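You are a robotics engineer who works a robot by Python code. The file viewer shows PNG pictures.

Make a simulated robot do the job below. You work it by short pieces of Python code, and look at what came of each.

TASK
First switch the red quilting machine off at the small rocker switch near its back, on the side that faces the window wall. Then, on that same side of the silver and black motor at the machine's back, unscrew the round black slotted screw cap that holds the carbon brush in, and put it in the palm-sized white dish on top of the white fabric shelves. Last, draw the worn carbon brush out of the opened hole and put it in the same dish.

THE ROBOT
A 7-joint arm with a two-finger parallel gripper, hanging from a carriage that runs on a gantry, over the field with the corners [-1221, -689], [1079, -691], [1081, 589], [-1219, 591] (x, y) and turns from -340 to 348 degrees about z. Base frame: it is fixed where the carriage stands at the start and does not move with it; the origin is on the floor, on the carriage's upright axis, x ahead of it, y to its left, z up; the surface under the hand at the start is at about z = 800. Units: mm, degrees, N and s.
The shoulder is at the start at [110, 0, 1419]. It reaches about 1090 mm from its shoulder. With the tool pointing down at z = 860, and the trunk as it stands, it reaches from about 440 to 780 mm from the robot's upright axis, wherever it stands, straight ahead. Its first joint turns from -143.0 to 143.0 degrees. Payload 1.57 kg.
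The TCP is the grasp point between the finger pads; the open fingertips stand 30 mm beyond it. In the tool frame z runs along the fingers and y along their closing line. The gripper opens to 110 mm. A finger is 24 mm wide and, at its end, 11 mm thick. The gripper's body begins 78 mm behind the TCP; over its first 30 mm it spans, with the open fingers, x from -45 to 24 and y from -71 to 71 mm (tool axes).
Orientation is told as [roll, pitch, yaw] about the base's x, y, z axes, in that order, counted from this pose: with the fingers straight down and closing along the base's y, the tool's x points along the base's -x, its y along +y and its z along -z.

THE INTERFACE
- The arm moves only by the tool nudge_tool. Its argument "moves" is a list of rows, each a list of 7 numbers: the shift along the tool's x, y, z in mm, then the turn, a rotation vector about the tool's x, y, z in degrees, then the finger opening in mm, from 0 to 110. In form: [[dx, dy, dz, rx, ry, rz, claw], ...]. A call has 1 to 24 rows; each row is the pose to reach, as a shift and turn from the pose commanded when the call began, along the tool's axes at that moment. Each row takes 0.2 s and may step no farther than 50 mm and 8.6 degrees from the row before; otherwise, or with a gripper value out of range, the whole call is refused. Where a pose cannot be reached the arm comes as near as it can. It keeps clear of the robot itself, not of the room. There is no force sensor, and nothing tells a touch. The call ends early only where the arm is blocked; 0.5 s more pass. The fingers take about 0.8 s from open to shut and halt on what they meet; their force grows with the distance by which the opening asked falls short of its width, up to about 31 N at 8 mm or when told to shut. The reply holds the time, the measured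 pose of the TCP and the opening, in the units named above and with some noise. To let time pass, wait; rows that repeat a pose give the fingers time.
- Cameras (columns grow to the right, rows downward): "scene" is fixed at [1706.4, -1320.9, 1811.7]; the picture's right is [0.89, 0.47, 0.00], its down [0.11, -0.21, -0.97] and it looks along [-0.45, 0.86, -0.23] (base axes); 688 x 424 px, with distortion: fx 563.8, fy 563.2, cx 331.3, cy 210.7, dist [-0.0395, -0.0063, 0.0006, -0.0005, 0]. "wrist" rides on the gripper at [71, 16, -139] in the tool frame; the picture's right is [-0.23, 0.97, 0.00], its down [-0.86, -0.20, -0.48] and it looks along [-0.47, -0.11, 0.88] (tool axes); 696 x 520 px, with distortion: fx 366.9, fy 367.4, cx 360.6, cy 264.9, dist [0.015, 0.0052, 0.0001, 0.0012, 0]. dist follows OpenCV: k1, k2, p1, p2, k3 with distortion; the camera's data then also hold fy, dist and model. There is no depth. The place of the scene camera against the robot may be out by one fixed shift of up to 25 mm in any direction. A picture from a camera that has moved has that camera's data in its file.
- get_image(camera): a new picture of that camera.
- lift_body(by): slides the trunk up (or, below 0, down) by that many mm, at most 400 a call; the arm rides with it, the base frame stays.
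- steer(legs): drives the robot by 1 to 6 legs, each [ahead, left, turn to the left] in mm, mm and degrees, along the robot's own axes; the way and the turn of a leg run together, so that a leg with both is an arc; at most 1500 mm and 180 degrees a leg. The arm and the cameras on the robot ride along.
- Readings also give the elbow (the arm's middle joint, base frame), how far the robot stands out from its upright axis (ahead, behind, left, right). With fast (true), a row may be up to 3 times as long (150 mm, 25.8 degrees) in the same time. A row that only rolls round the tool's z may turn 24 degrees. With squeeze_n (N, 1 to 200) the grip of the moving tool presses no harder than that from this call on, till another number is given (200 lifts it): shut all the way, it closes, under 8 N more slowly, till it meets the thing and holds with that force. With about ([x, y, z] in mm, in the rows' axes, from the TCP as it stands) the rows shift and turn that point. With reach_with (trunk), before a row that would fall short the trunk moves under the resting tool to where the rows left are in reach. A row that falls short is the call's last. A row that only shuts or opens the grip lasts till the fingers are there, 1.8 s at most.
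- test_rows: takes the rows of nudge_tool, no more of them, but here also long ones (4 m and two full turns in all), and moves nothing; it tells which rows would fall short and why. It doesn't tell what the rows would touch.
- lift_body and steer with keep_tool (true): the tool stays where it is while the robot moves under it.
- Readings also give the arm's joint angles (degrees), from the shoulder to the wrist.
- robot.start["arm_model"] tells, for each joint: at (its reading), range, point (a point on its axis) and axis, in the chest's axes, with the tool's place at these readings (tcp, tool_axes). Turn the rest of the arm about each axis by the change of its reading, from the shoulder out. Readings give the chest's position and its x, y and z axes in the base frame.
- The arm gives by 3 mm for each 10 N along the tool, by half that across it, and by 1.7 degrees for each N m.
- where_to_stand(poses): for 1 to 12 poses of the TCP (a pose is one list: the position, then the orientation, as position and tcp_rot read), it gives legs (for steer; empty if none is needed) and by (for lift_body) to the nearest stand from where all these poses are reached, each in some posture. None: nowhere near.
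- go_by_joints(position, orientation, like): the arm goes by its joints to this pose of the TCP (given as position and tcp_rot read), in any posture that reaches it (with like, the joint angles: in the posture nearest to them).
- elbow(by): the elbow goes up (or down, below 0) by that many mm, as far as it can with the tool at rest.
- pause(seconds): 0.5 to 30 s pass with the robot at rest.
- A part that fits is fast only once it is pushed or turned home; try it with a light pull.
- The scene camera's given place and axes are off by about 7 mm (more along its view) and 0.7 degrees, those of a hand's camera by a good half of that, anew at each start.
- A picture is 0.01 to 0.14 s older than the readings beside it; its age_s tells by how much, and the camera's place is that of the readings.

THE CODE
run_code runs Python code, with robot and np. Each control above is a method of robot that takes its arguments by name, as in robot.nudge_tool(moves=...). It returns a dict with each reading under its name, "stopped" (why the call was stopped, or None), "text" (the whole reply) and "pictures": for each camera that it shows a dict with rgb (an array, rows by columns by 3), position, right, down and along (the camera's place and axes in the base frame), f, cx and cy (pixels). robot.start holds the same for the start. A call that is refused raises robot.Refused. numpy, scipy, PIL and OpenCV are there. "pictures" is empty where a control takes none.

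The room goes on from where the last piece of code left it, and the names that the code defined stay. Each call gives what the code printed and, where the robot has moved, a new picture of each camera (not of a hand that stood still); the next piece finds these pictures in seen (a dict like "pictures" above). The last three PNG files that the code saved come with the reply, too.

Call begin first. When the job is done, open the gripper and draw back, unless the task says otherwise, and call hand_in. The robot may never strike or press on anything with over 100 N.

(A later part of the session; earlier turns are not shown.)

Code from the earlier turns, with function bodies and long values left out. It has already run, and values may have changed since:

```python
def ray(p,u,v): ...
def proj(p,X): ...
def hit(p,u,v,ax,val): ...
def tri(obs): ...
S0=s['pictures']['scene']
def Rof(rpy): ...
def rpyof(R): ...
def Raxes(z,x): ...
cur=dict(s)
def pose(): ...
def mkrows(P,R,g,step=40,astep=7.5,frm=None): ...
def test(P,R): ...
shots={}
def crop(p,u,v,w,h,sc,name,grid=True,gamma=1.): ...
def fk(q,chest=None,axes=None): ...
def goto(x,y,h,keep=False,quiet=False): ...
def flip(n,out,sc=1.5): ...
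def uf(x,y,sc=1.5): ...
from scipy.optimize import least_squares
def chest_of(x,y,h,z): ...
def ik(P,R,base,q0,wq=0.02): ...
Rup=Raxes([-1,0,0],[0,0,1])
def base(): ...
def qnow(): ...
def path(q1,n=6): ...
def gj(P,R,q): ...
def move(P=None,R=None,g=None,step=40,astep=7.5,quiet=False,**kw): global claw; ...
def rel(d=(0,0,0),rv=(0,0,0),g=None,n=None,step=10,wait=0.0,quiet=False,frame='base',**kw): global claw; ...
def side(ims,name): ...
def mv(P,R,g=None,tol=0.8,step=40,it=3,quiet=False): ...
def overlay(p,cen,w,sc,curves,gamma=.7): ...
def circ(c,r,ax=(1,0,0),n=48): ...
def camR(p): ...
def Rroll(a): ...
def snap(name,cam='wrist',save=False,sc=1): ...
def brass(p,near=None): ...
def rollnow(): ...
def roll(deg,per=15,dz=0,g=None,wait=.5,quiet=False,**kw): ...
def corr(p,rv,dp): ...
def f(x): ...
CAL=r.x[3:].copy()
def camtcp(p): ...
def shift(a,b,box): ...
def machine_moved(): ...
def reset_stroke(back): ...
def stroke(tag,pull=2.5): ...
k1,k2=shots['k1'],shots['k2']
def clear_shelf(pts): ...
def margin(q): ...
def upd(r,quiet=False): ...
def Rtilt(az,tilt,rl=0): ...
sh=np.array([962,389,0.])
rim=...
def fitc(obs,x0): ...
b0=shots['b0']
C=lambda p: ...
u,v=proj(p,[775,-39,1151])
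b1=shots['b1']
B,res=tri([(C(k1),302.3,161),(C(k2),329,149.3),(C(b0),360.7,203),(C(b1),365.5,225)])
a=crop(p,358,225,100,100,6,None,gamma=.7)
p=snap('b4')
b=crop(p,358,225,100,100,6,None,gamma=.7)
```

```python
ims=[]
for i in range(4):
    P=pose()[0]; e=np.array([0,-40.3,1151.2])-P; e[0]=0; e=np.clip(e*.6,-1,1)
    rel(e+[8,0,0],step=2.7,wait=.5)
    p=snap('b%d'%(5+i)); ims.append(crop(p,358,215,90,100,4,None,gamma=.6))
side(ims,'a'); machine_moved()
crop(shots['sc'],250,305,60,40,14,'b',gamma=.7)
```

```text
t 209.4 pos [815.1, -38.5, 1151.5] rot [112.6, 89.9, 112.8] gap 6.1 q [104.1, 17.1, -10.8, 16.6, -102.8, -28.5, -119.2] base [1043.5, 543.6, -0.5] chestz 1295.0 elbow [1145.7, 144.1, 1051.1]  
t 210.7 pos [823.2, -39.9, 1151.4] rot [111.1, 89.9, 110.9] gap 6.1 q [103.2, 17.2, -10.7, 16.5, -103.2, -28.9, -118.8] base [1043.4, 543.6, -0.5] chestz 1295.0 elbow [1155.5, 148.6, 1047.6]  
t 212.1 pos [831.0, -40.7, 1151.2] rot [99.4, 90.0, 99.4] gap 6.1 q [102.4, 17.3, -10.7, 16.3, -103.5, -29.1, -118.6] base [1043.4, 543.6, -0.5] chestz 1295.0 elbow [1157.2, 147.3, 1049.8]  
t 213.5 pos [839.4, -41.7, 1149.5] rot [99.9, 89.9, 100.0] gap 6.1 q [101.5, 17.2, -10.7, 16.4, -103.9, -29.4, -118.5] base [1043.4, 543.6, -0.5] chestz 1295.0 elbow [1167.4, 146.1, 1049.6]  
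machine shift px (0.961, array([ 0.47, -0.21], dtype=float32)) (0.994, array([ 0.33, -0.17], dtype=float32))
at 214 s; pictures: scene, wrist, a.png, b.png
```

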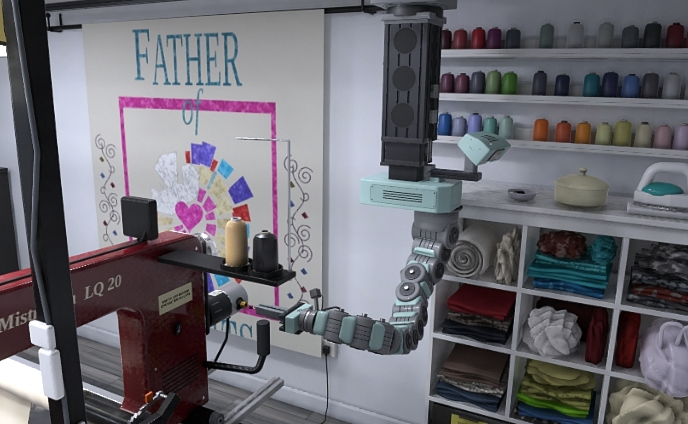

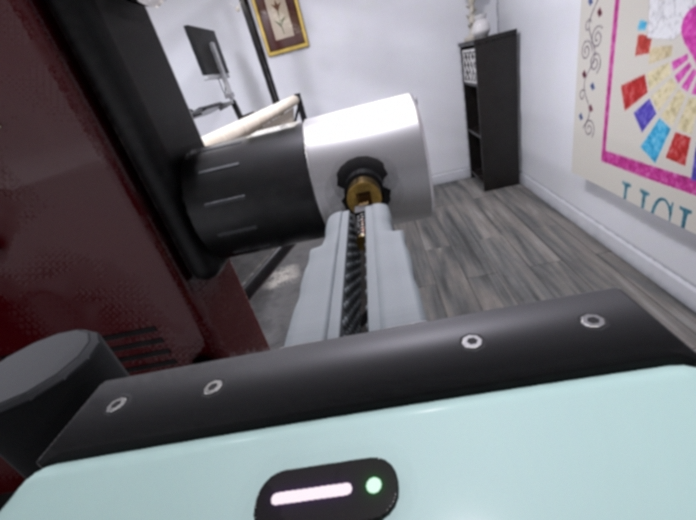

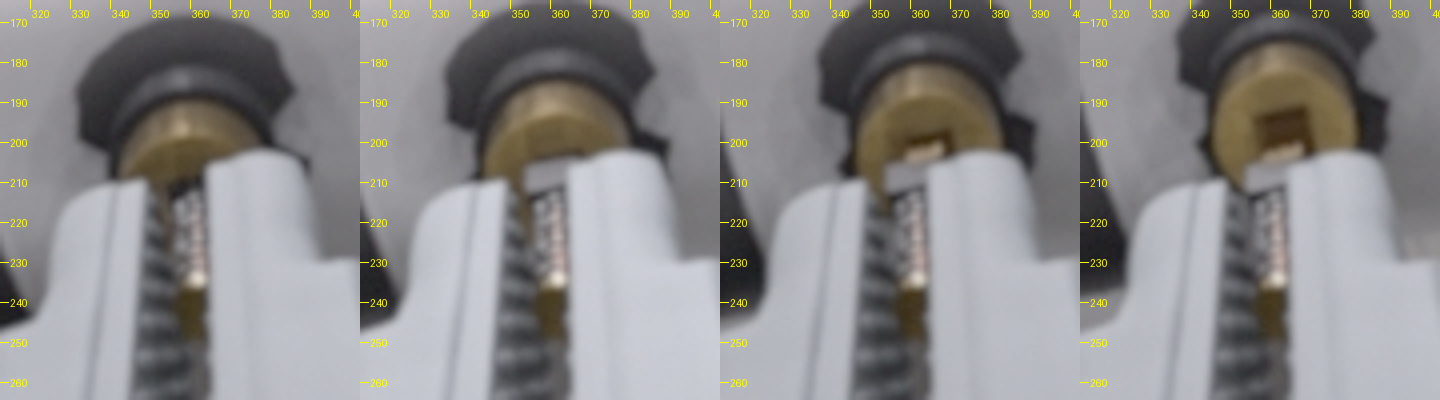

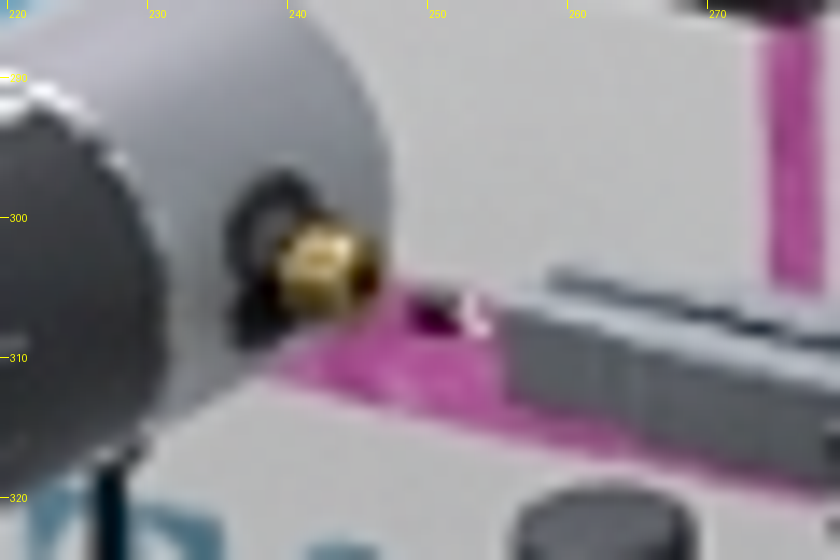

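```python
rel([30,0,0],step=8,quiet=True)
mv([900,-15,1130],Rup,it=0,step=15)
p=snap('e0'); crop(p,345,190,130,130,6,'a',gamma=.7)
mv([1000,0,1180],Rup,it=0,step=15)
upd(robot.lift_body(by=cur['trunk travel left (down, up)'][1]-3))
goto(1043,543,25)
goto(900,300,25)
goto(900,300,54.5)
p=snap('e1'); crop(p,358,220,90,90,6,'b',gamma=.7)
```

```text
t 216.7 pos [901.0, -15.9, 1129.9] rot [-152.8, 89.6, -153.0] gap 6.1 q [90.7, 15.1, -7.6, 18.1, -104.4, -31.2, -118.1] base [1043.5, 543.6, -0.5] chestz 1304.8 elbow [1211.7, 168.3, 1023.4]  
t 219.2 pos [998.3, -1.8, 1179.8] rot [54.0, 89.9, 53.8] gap 6.1 q [79.9, 16.4, -7.7, 18.6, -110.6, -34.1, -125.3] base [1043.4, 543.6, -0.5] chestz 1304.8 elbow [1282.4, 175.9, 1055.4]  
t 221.0 pos [997.4, -2.8, 1289.6] rot [57.4, 89.9, 57.3] gap 6.1 q [81.2, 16.4, -8.9, 18.5, -112.0, -34.0, -124.8] base [1043.4, 543.6, -0.5] chestz 1414.8 elbow [1285.8, 176.3, 1164.6]  
t 222.8 pos [1239.2, 31.4, 1290.5] rot [56.7, 90.0, 82.2] gap 6.1 q [81.3, 16.4, -8.9, 18.5, -112.0, -34.0, -124.8] base [1043.7, 543.8, 25.4] chestz 1414.8 elbow [1420.2, 317.1, 1166.3]  
t 224.8 pos [1100.7, -207.4, 1290.9] rot [53.8, 89.9, 79.7] gap 6.1 q [81.2, 16.4, -8.9, 18.5, -112.0, -34.0, -124.8] base [907.1, 300.8, 25.6] chestz 1414.8 elbow [1277.2, 77.1, 1166.8]  
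t 226.9 pos [1320.3, -44.1, 1289.7] rot [41.0, 90.1, 96.5] gap 6.1 q [81.2, 16.4, -8.9, 18.5, -112.0, -34.0, -124.8] base [895.9, 302.4, 55.2] chestz 1416.2 elbow [1334.0, 292.8, 1163.4]
at 227 s; pictures: scene, wrist, a.png, b.png
```

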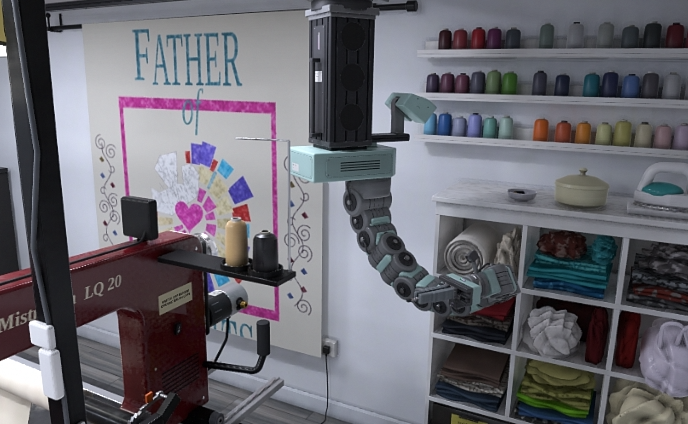

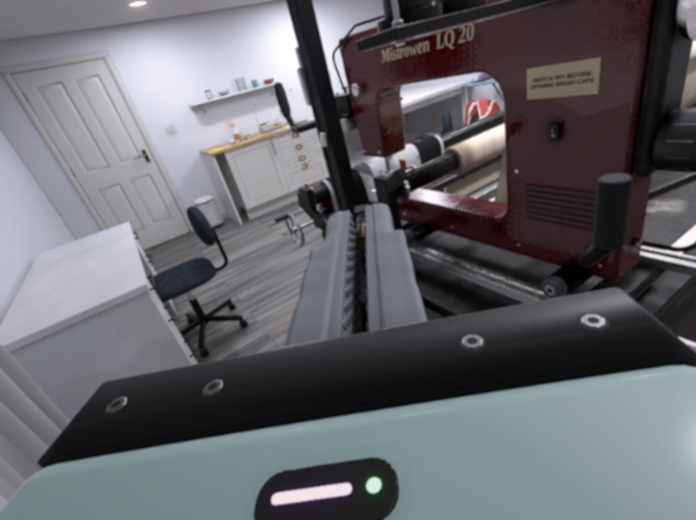

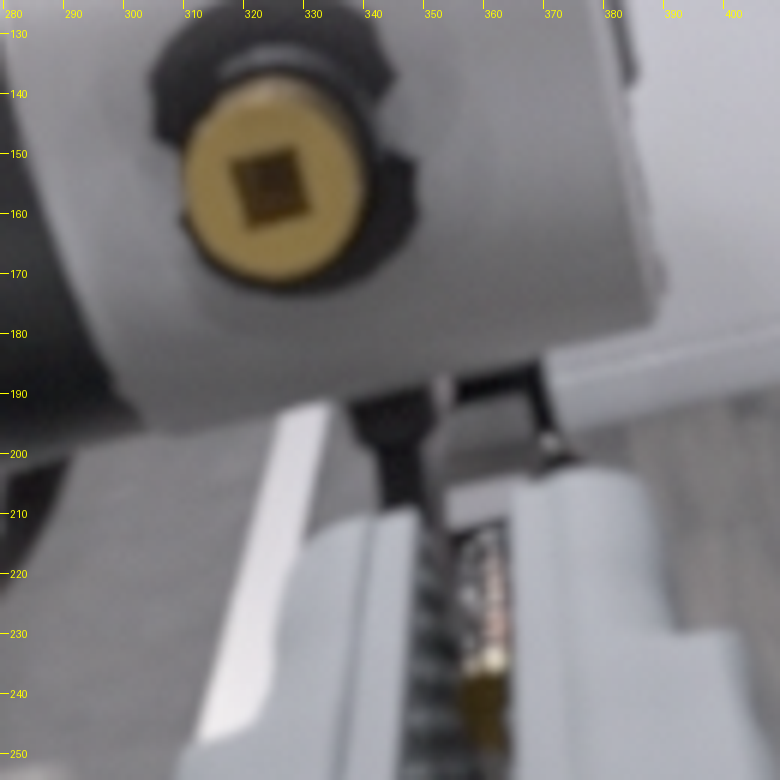

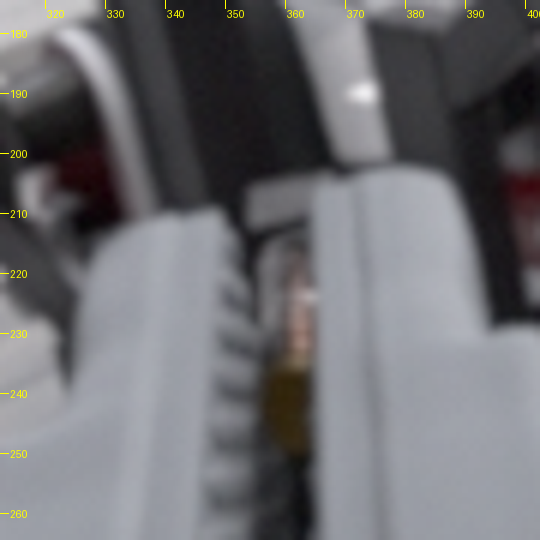

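```python
Rn=Rtilt(-27-28,55); Wc=sh+580*np.array([np.cos(np.radians(-27)),np.sin(np.radians(-27)),0])
Pn=Wc+233*Rn[:,2]; Pn[2]=1480
r=test(Pn,Rn)
if 'every row' in r['text']:
    mv(Pn,Rn,it=0,step=20)
    goto(1000,50,54.5)
    goto(1000,50,144)
    p=snap('e2'); crop(p,335,190,220,200,5,'a',gamma=.7)
    crop(snap('sc','scene'),515,185,80,50,12,'c')
```

```text
every row is in reach
t 231.2 pos [1586.7, -31.9, 1481.0] rot [0.0, 55.1, 125.2] gap 6.1 q [107.0, 32.3, -20.2, 15.0, -33.0, -36.0, -159.1] base [895.9, 302.4, 55.1] chestz 1419.0 elbow [1329.1, 197.5, 1465.0]  
t 233.2 pos [1685.0, -284.8, 1480.2] rot [-0.1, 55.0, 125.2] gap 6.1 q [107.0, 32.3, -20.2, 15.0, -33.0, -36.0, -159.1] base [992.5, 48.5, 55.5] chestz 1417.4 elbow [1427.6, -56.7, 1466.9]  
t 237.9 pos [1319.9, 745.5, 1479.0] rot [0.1, 55.0, -143.7] gap 6.1 q [107.0, 32.3, -20.2, 15.0, -33.0, -36.0, -159.1] base [999.6, 48.8, 146.5] chestz 1418.4 elbow [1096.0, 483.4, 1466.1]
at 238 s; pictures: scene, wrist, a.png, c.png
```

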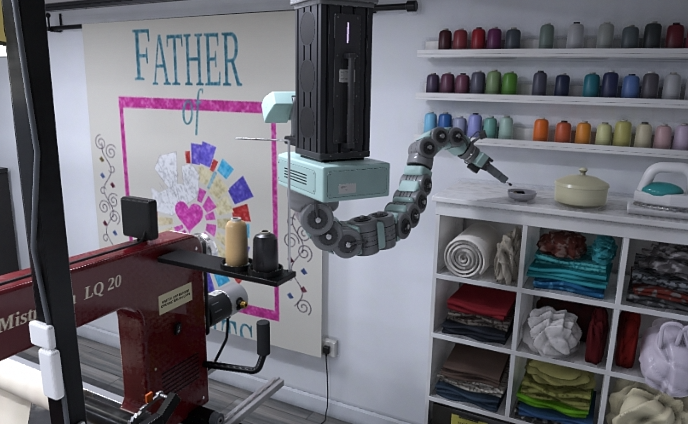

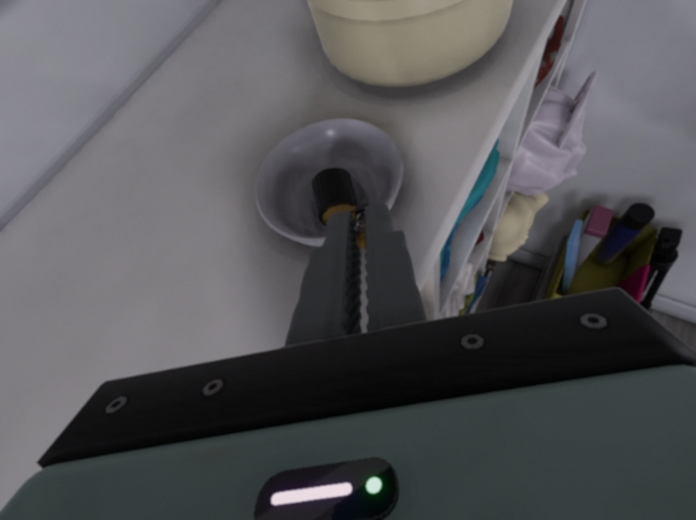

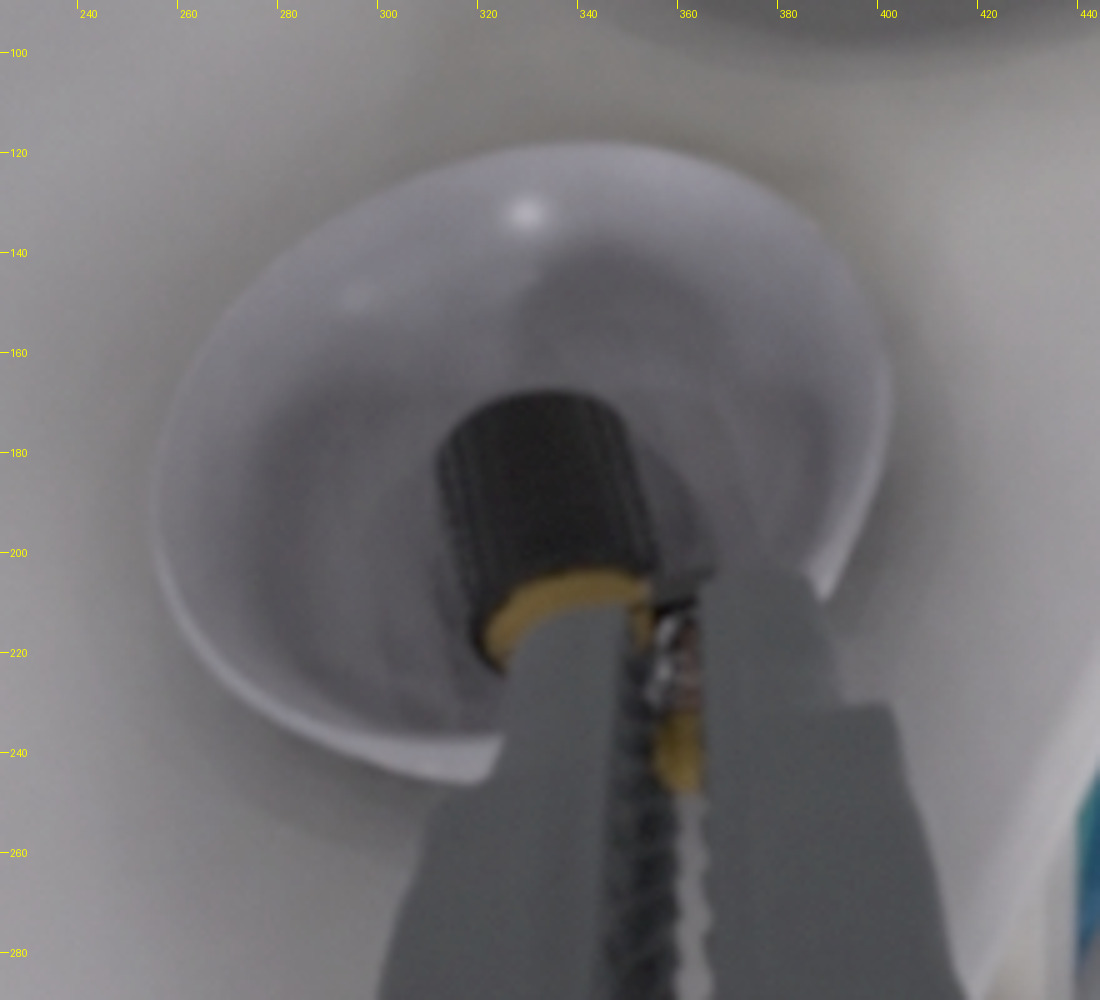

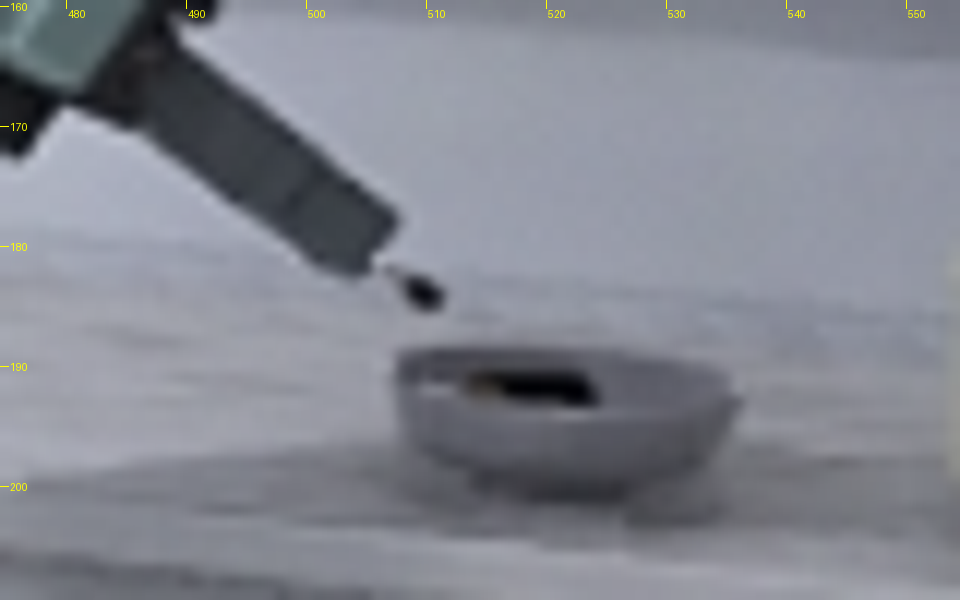

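```python
e2=shots['e2'];d3=shots['d3'];d4=shots['d4'];d8=shots['d8']
rim2=[(e2,[(343,118),(375,125),(397,147),(403,170),(394,200),(254.5,195),(262,163),(285,138),(315,122),(262,218),(285,237),(315,246)])]
rim3=rim+rim2+[(d3,[(375,170),(420,178),(460,212),(475,260),(268,262),(283,218),(320,183)]),(d4,[(372,143.5),(430,157),(470,193),(483.5,243),(250,258),(265,205),(310,159)])]
RIM=fitc(rim3,[1393,828,1416,55])[0]; print(fitc(rim3,[1393,828,1416,55]))
def f(x): return np.array([np.linalg.norm(hit(e2,u,v,2,RIM[2])[:2]-x[:2])-x[2] for u,v in rim2[0][1]])
Dn=least_squares(f,[1393,828,55]).x; print('now',Dn)
P,Rd=pose(); al=Rd[:,2]*[1,1,0]; al/=np.linalg.norm(al); le=np.array([-al[1],al[0],0]); Dc=np.array([*Dn[:2],0])
for uv in [(312,183),(350,176),(319,216),(357,204)]:
    X=hit(e2,*uv,2,1404); print('cap corner along,left',(X-Dc)@al,(X-Dc)@le)
T=Dc+al*(22-57*np.sin(np.radians(55)))+le*26; T[2]=1440; print(T)
bx,by,bh=cur['robot x, y, heading']
goto(bx+T[0]-P[0],by+T[1]-P[1],bh)
mv([T[0],T[1],1460],Rd,it=2,step=8)
p=snap('e3'); crop(p,385,250,260,220,4,'a',gamma=.7)
crop(snap('sc','scene'),515,185,80,50,12,'c')
```

```text
(array([1393.43,  828.51, 1415.17,   55.43]), np.float64(3.0198277345627176))
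now [1392.24  828.05   55.38]
cap corner along,left 6.1554270369314406 13.783773439102498
cap corner along,left 4.450739653259313 -15.6973786238345
cap corner along,left -24.993078323662125 10.757652071206168
cap corner along,left -21.943696113681145 -17.727318683130818
[1356.96  834.46 1440.  ]
t 239.2 pos [1356.5, 834.9, 1480.1] rot [0.1, 55.0, -143.7] gap 6.1 q [107.0, 32.3, -20.2, 15.0, -33.0, -36.0, -159.1] base [1039.6, 139.7, 146.6] chestz 1417.8 elbow [1129.9, 572.8, 1466.8]  
t 243.8 pos [1357.8, 833.6, 1459.9] rot [0.1, 55.0, -143.7] gap 6.1 q [111.4, 32.1, -23.3, 14.7, -33.8, -35.6, -157.2] base [1039.8, 140.0, 146.6] chestz 1408.9 elbow [1133.3, 565.0, 1450.5]
at 244 s; pictures: scene, wrist, a.png, c.png
```

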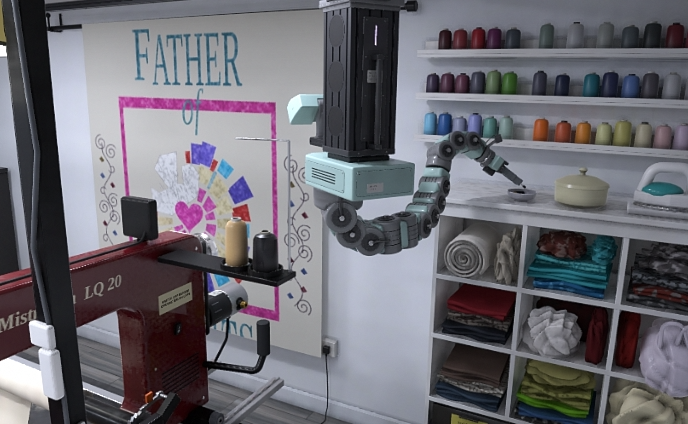

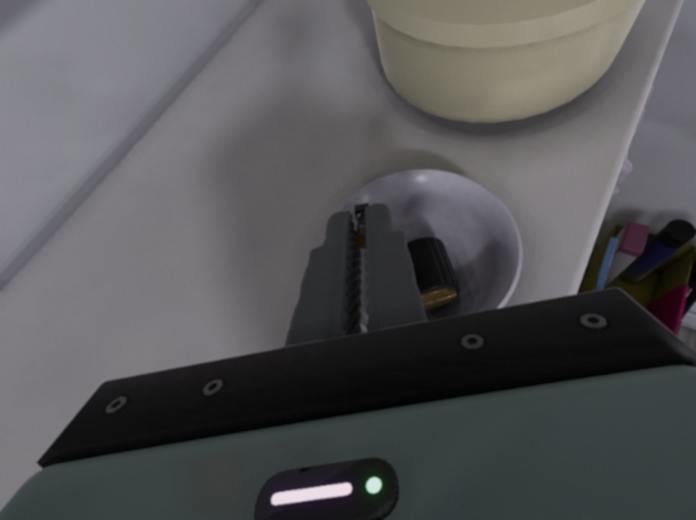

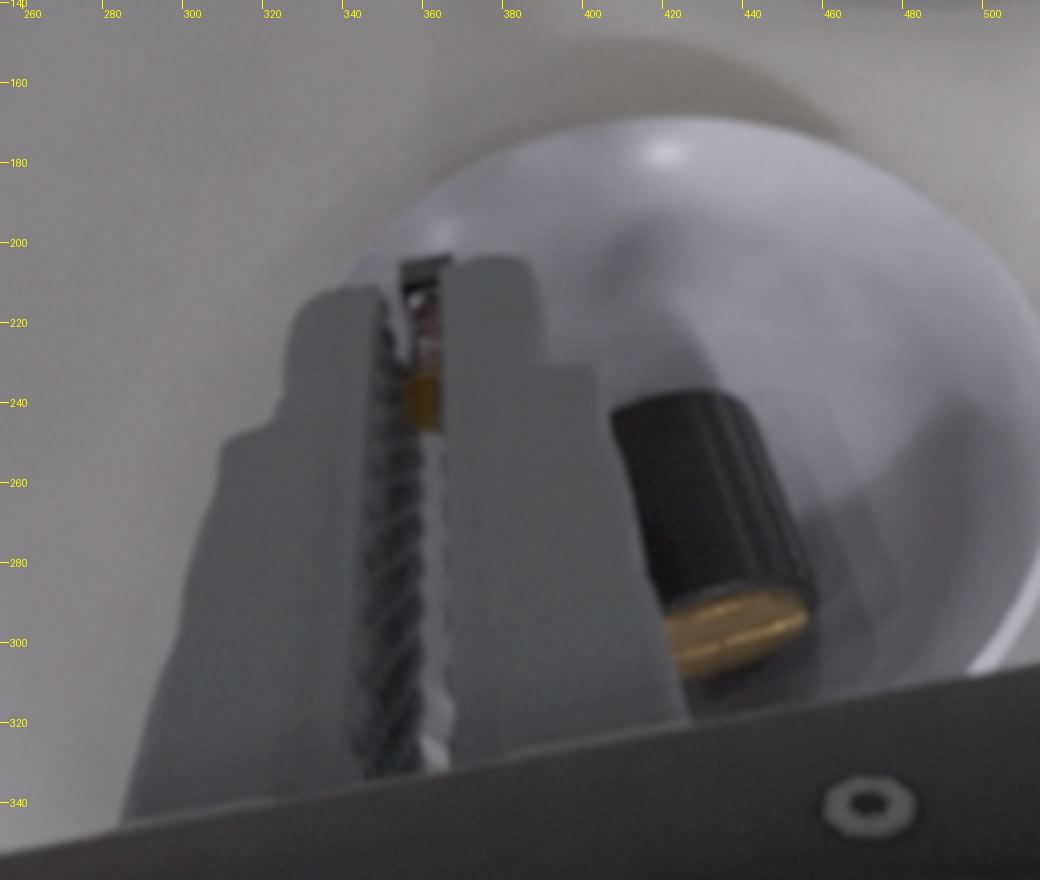

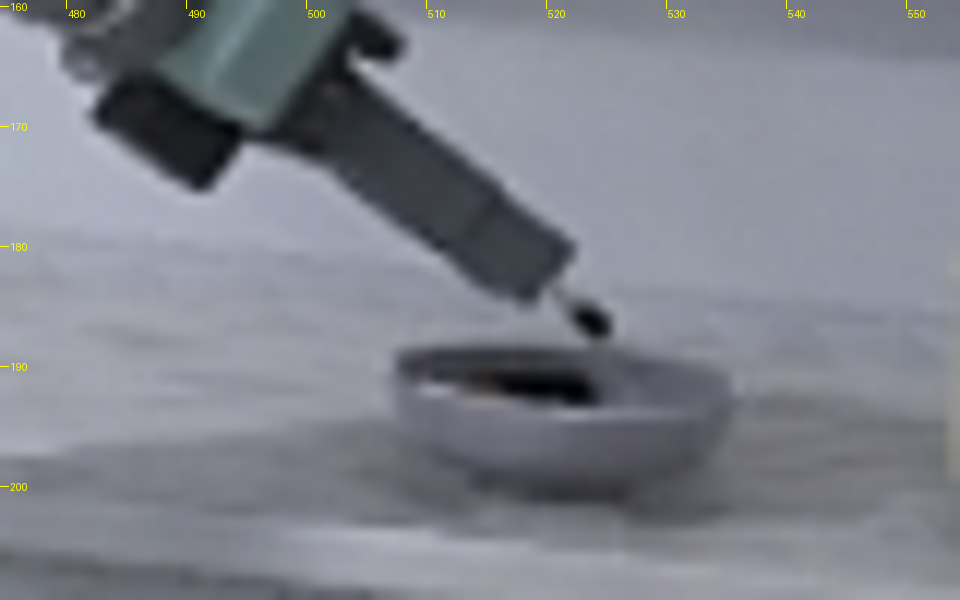

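```python
rel([0,0,-21],step=4,wait=.6)
p=snap('e4'); crop(p,395,235,270,220,4,'a',gamma=.7)
crop(snap('sc','scene'),515,185,80,50,12,'c')
```

```text
t 246.0 pos [1356.4, 834.9, 1440.3] rot [0.1, 55.0, -143.7] gap 6.1 q [117.0, 31.2, -27.6, 14.4, -37.0, -34.8, -155.2] base [1039.8, 140.0, 146.6] chestz 1416.1 elbow [1134.1, 559.3, 1438.1]
at 246 s; pictures: scene, wrist, a.png, c.png
```

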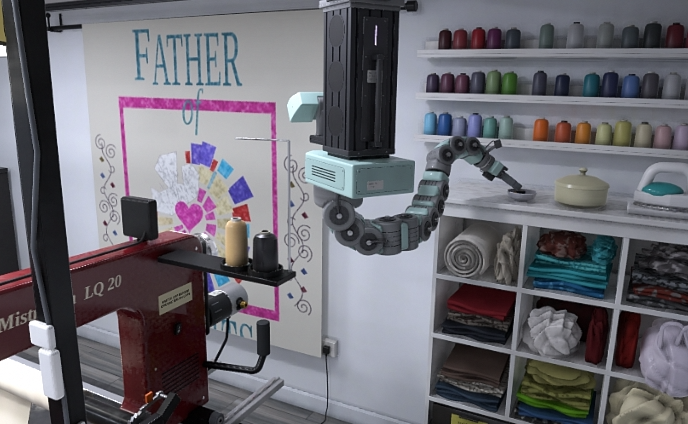

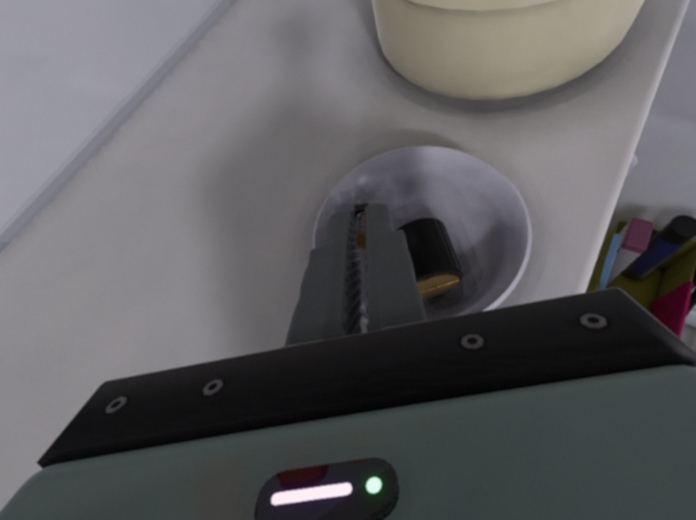

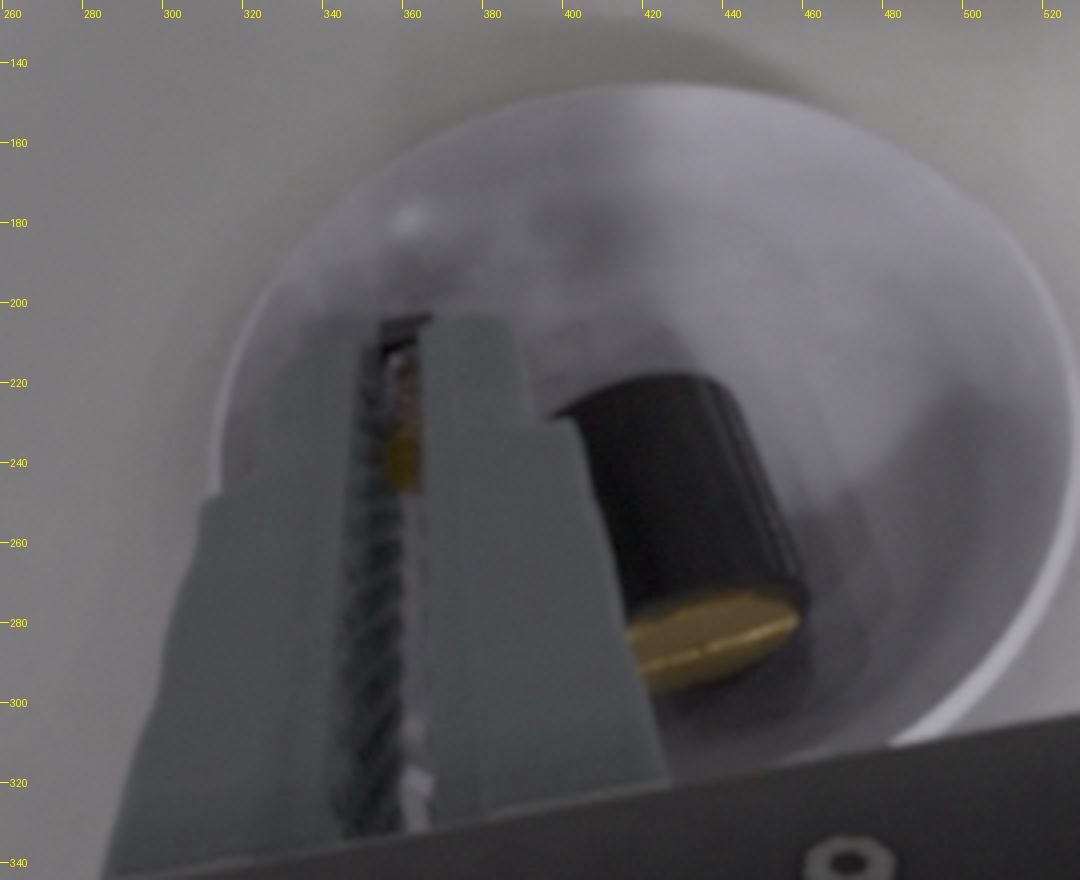

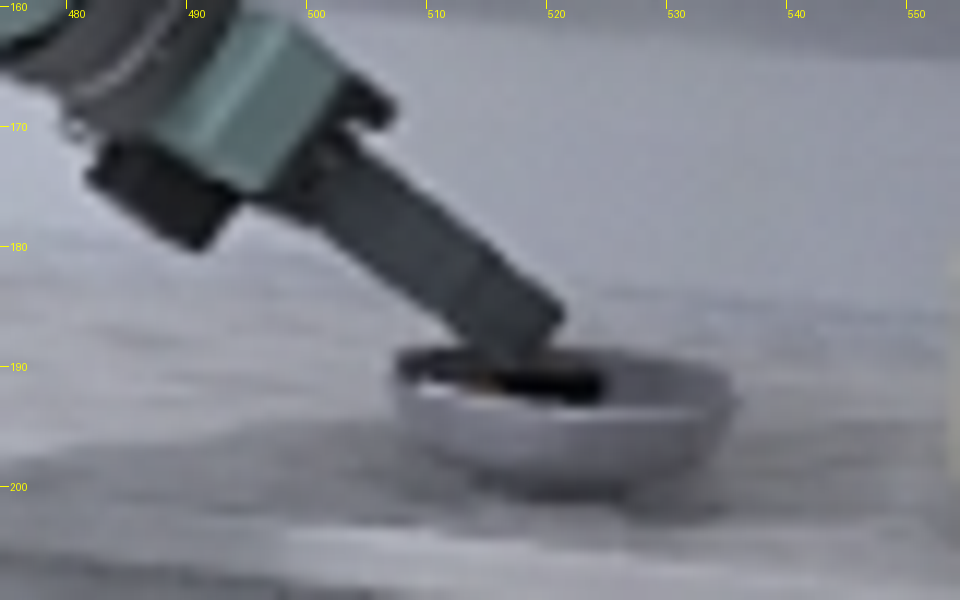

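```python
rel(np.array([0,0,-2.])-le*1.0,wait=.5)
rel(g=14,n=1,wait=1.2)
a=crop(snap('e5'),410,235,260,220,3,None,gamma=.7)
rel([0,0,35],step=5,wait=.5)
rel(g=70,n=1,wait=1.0)
b=crop(snap('e6'),400,255,260,220,3,None,gamma=.7)
side([a,b],'a')
```

```text
t 247.2 pos [1354.5, 833.5, 1439.1] rot [0.1, 55.0, -143.7] gap 6.1 q [117.4, 31.0, -28.1, 14.5, -37.7, -34.8, -155.4] base [1039.8, 140.0, 146.6] chestz 1416.1 elbow [1132.1, 561.0, 1433.6]  
t 249.1 pos [1354.5, 833.5, 1439.0] rot [0.1, 55.0, -143.7] gap 14.0 q [117.4, 31.0, -28.1, 14.5, -37.7, -34.8, -155.4] base [1039.8, 140.0, 146.6] chestz 1416.2 elbow [1132.1, 561.0, 1433.6]  
t 251.5 pos [1356.7, 834.5, 1473.1] rot [0.1, 55.0, -143.7] gap 14.0 q [114.7, 33.1, -24.6, 13.8, -31.2, -35.4, -154.5] base [1039.8, 140.0, 146.6] chestz 1416.1 elbow [1139.4, 560.6, 1469.5]  
t 253.8 pos [1356.6, 834.6, 1473.2] rot [0.1, 55.0, -143.7] gap 70.0 q [114.7, 33.1, -24.6, 13.8, -31.2, -35.4, -154.5] base [1039.8, 140.0, 146.6] chestz 1416.1 elbow [1138.0, 557.9, 1466.8]
at 254 s; pictures: scene, wrist, a.png
```

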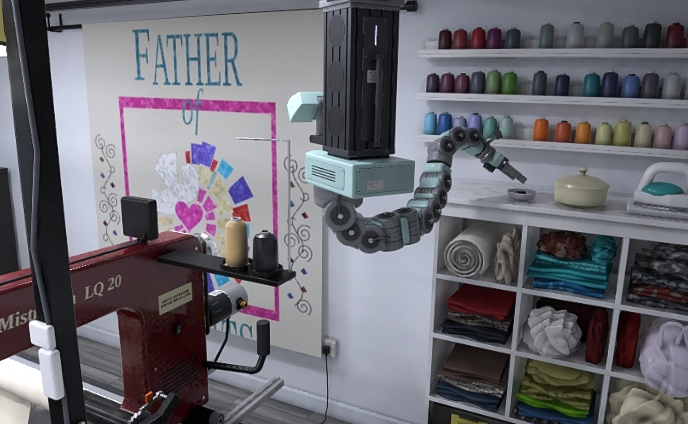

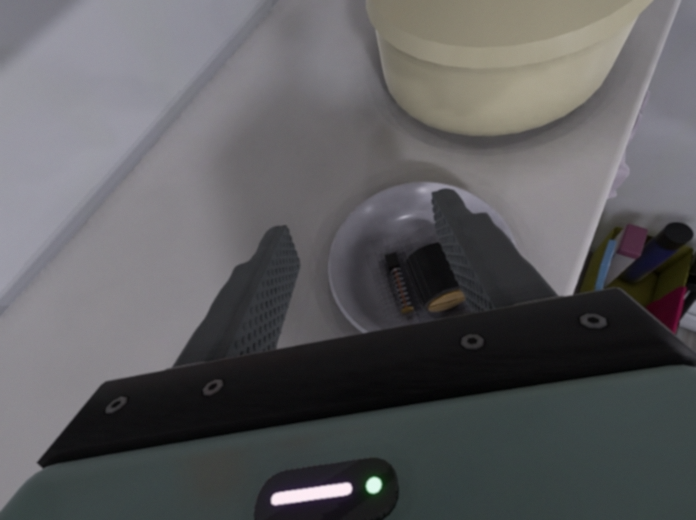

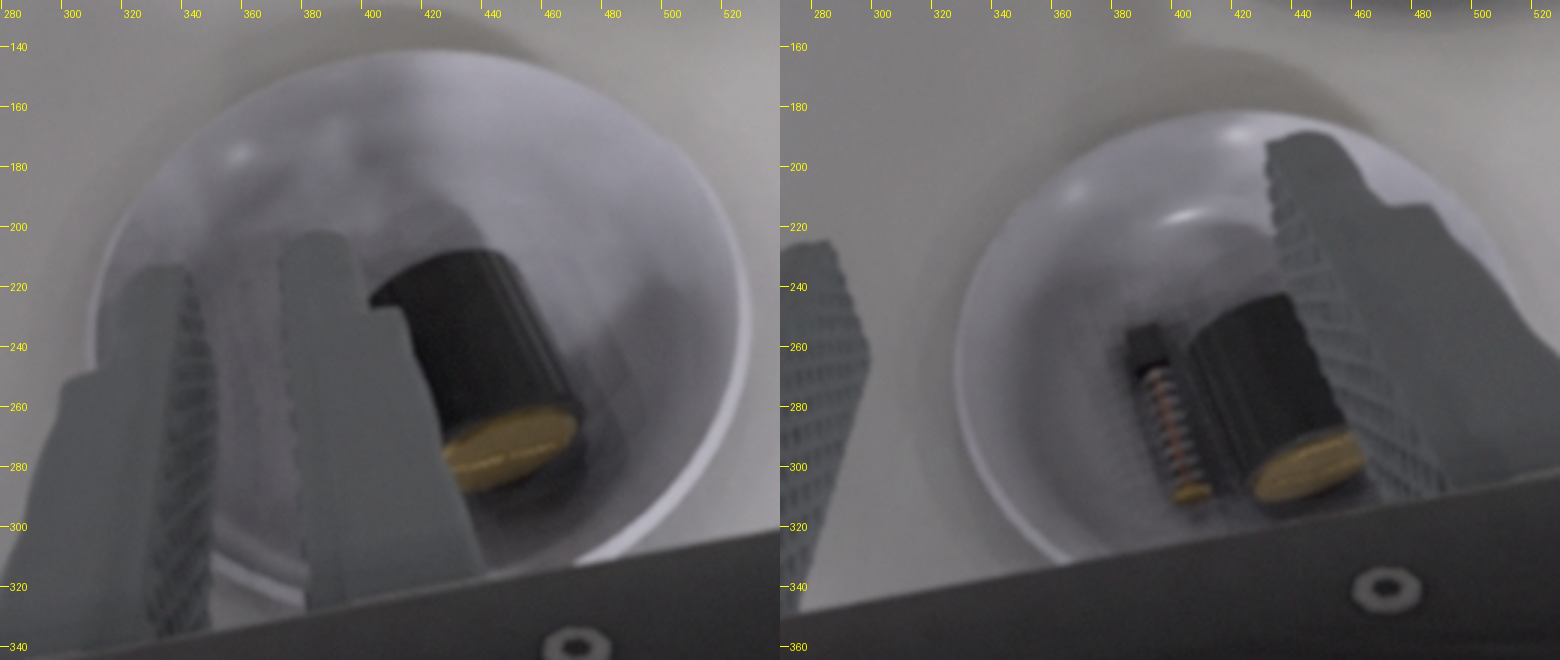

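```python
goto(1000,55,146.6)
rel(g=110,n=1,wait=2,squeeze_n=200)
p=snap('f0'); u,v=proj(p,[1393,828,1400]); crop(p,u,v,200,180,4,'a',gamma=.7)
goto(960,20,146.6)
goto(960,20,110)
upd(robot.pause(seconds=1))
machine_moved(); sc_=shots['sc']
side([crop(S0,178,328,30,30,14,None,gamma=.6),crop(shots['s1'],178,328,30,30,14,None,gamma=.6),crop(sc_,178,328,30,30,14,None,gamma=.6)],'b')
print('spools',shift(S0,sc_,(220,215,295,285)))
```

```text
t 255.1 pos [1317.6, 750.3, 1473.8] rot [0.1, 55.0, -143.7] gap 70.0 q [114.7, 33.1, -24.6, 13.8, -31.2, -35.4, -154.5] base [996.5, 57.4, 146.3] chestz 1417.1 elbow [1104.2, 473.4, 1465.4]  
t 258.1 pos [1317.4, 750.1, 1473.8] rot [-0.1, 55.1, -143.7] gap 110.0 q [114.7, 33.1, -24.6, 13.8, -31.2, -35.4, -154.5] base [996.3, 57.1, 146.3] chestz 1417.1 elbow [1104.2, 473.4, 1465.4]  
t 259.3 pos [1282.5, 714.8, 1473.3] rot [-0.1, 55.1, -143.7] gap 110.0 q [114.7, 33.1, -24.6, 13.8, -31.2, -35.4, -154.5] base [963.5, 18.3, 146.3] chestz 1416.8 elbow [1068.3, 441.8, 1468.5]  
t 261.8 pos [1624.0, 406.1, 1473.9] rot [-0.1, 55.0, -179.0] gap 110.0 q [114.7, 33.1, -24.6, 13.8, -31.2, -35.4, -154.5] base [961.0, 22.1, 111.2] chestz 1415.7 elbow [1289.2, 307.9, 1467.2]  
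t 262.8 pos [1624.2, 405.7, 1473.9] rot [-0.1, 55.1, -179.0] gap 110.0 q [114.7, 33.1, -24.6, 13.8, -31.2, -35.4, -154.5] base [961.0, 22.1, 111.2] chestz 1415.7 elbow [1289.2, 307.9, 1467.2]  
machine shift px (0.964, array([ 0.5, -0.2], dtype=float32)) (0.996, array([ 0.34, -0.13], dtype=float32))
spools (0.993, array([ 0.26, -0.18], dtype=float32))
at 263 s; pictures: scene, wrist, a.png, b.png
```

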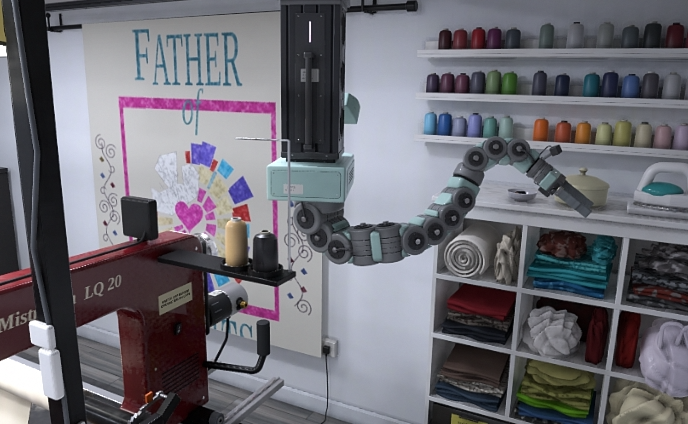

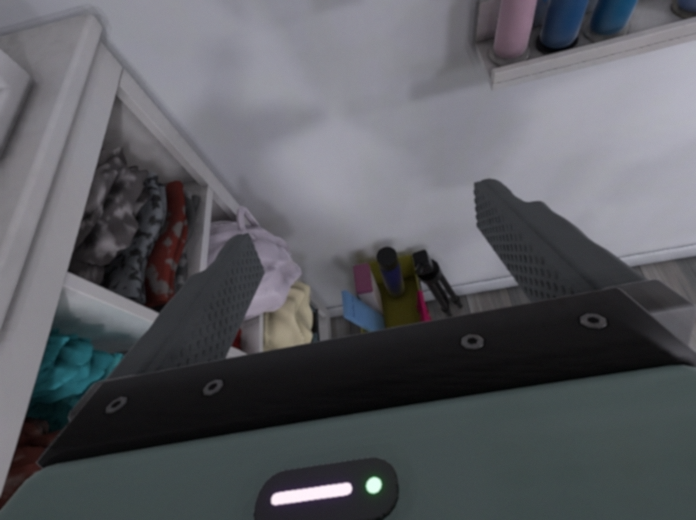

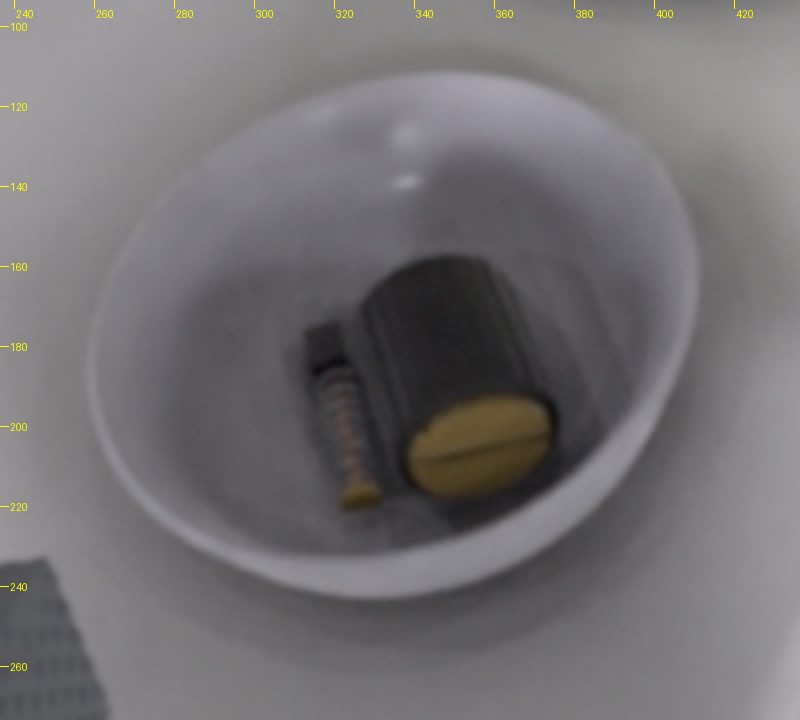

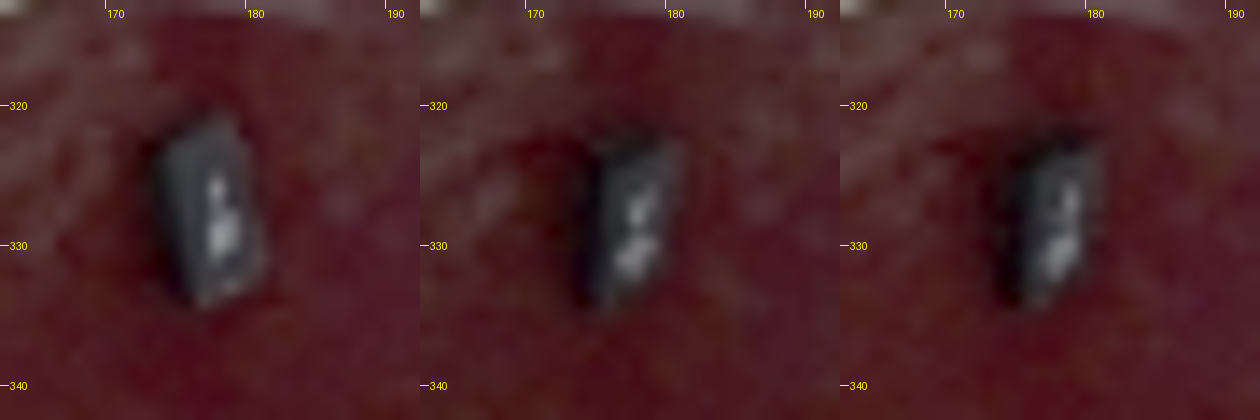

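Request:
hand_in()

```text
Handed in.
```

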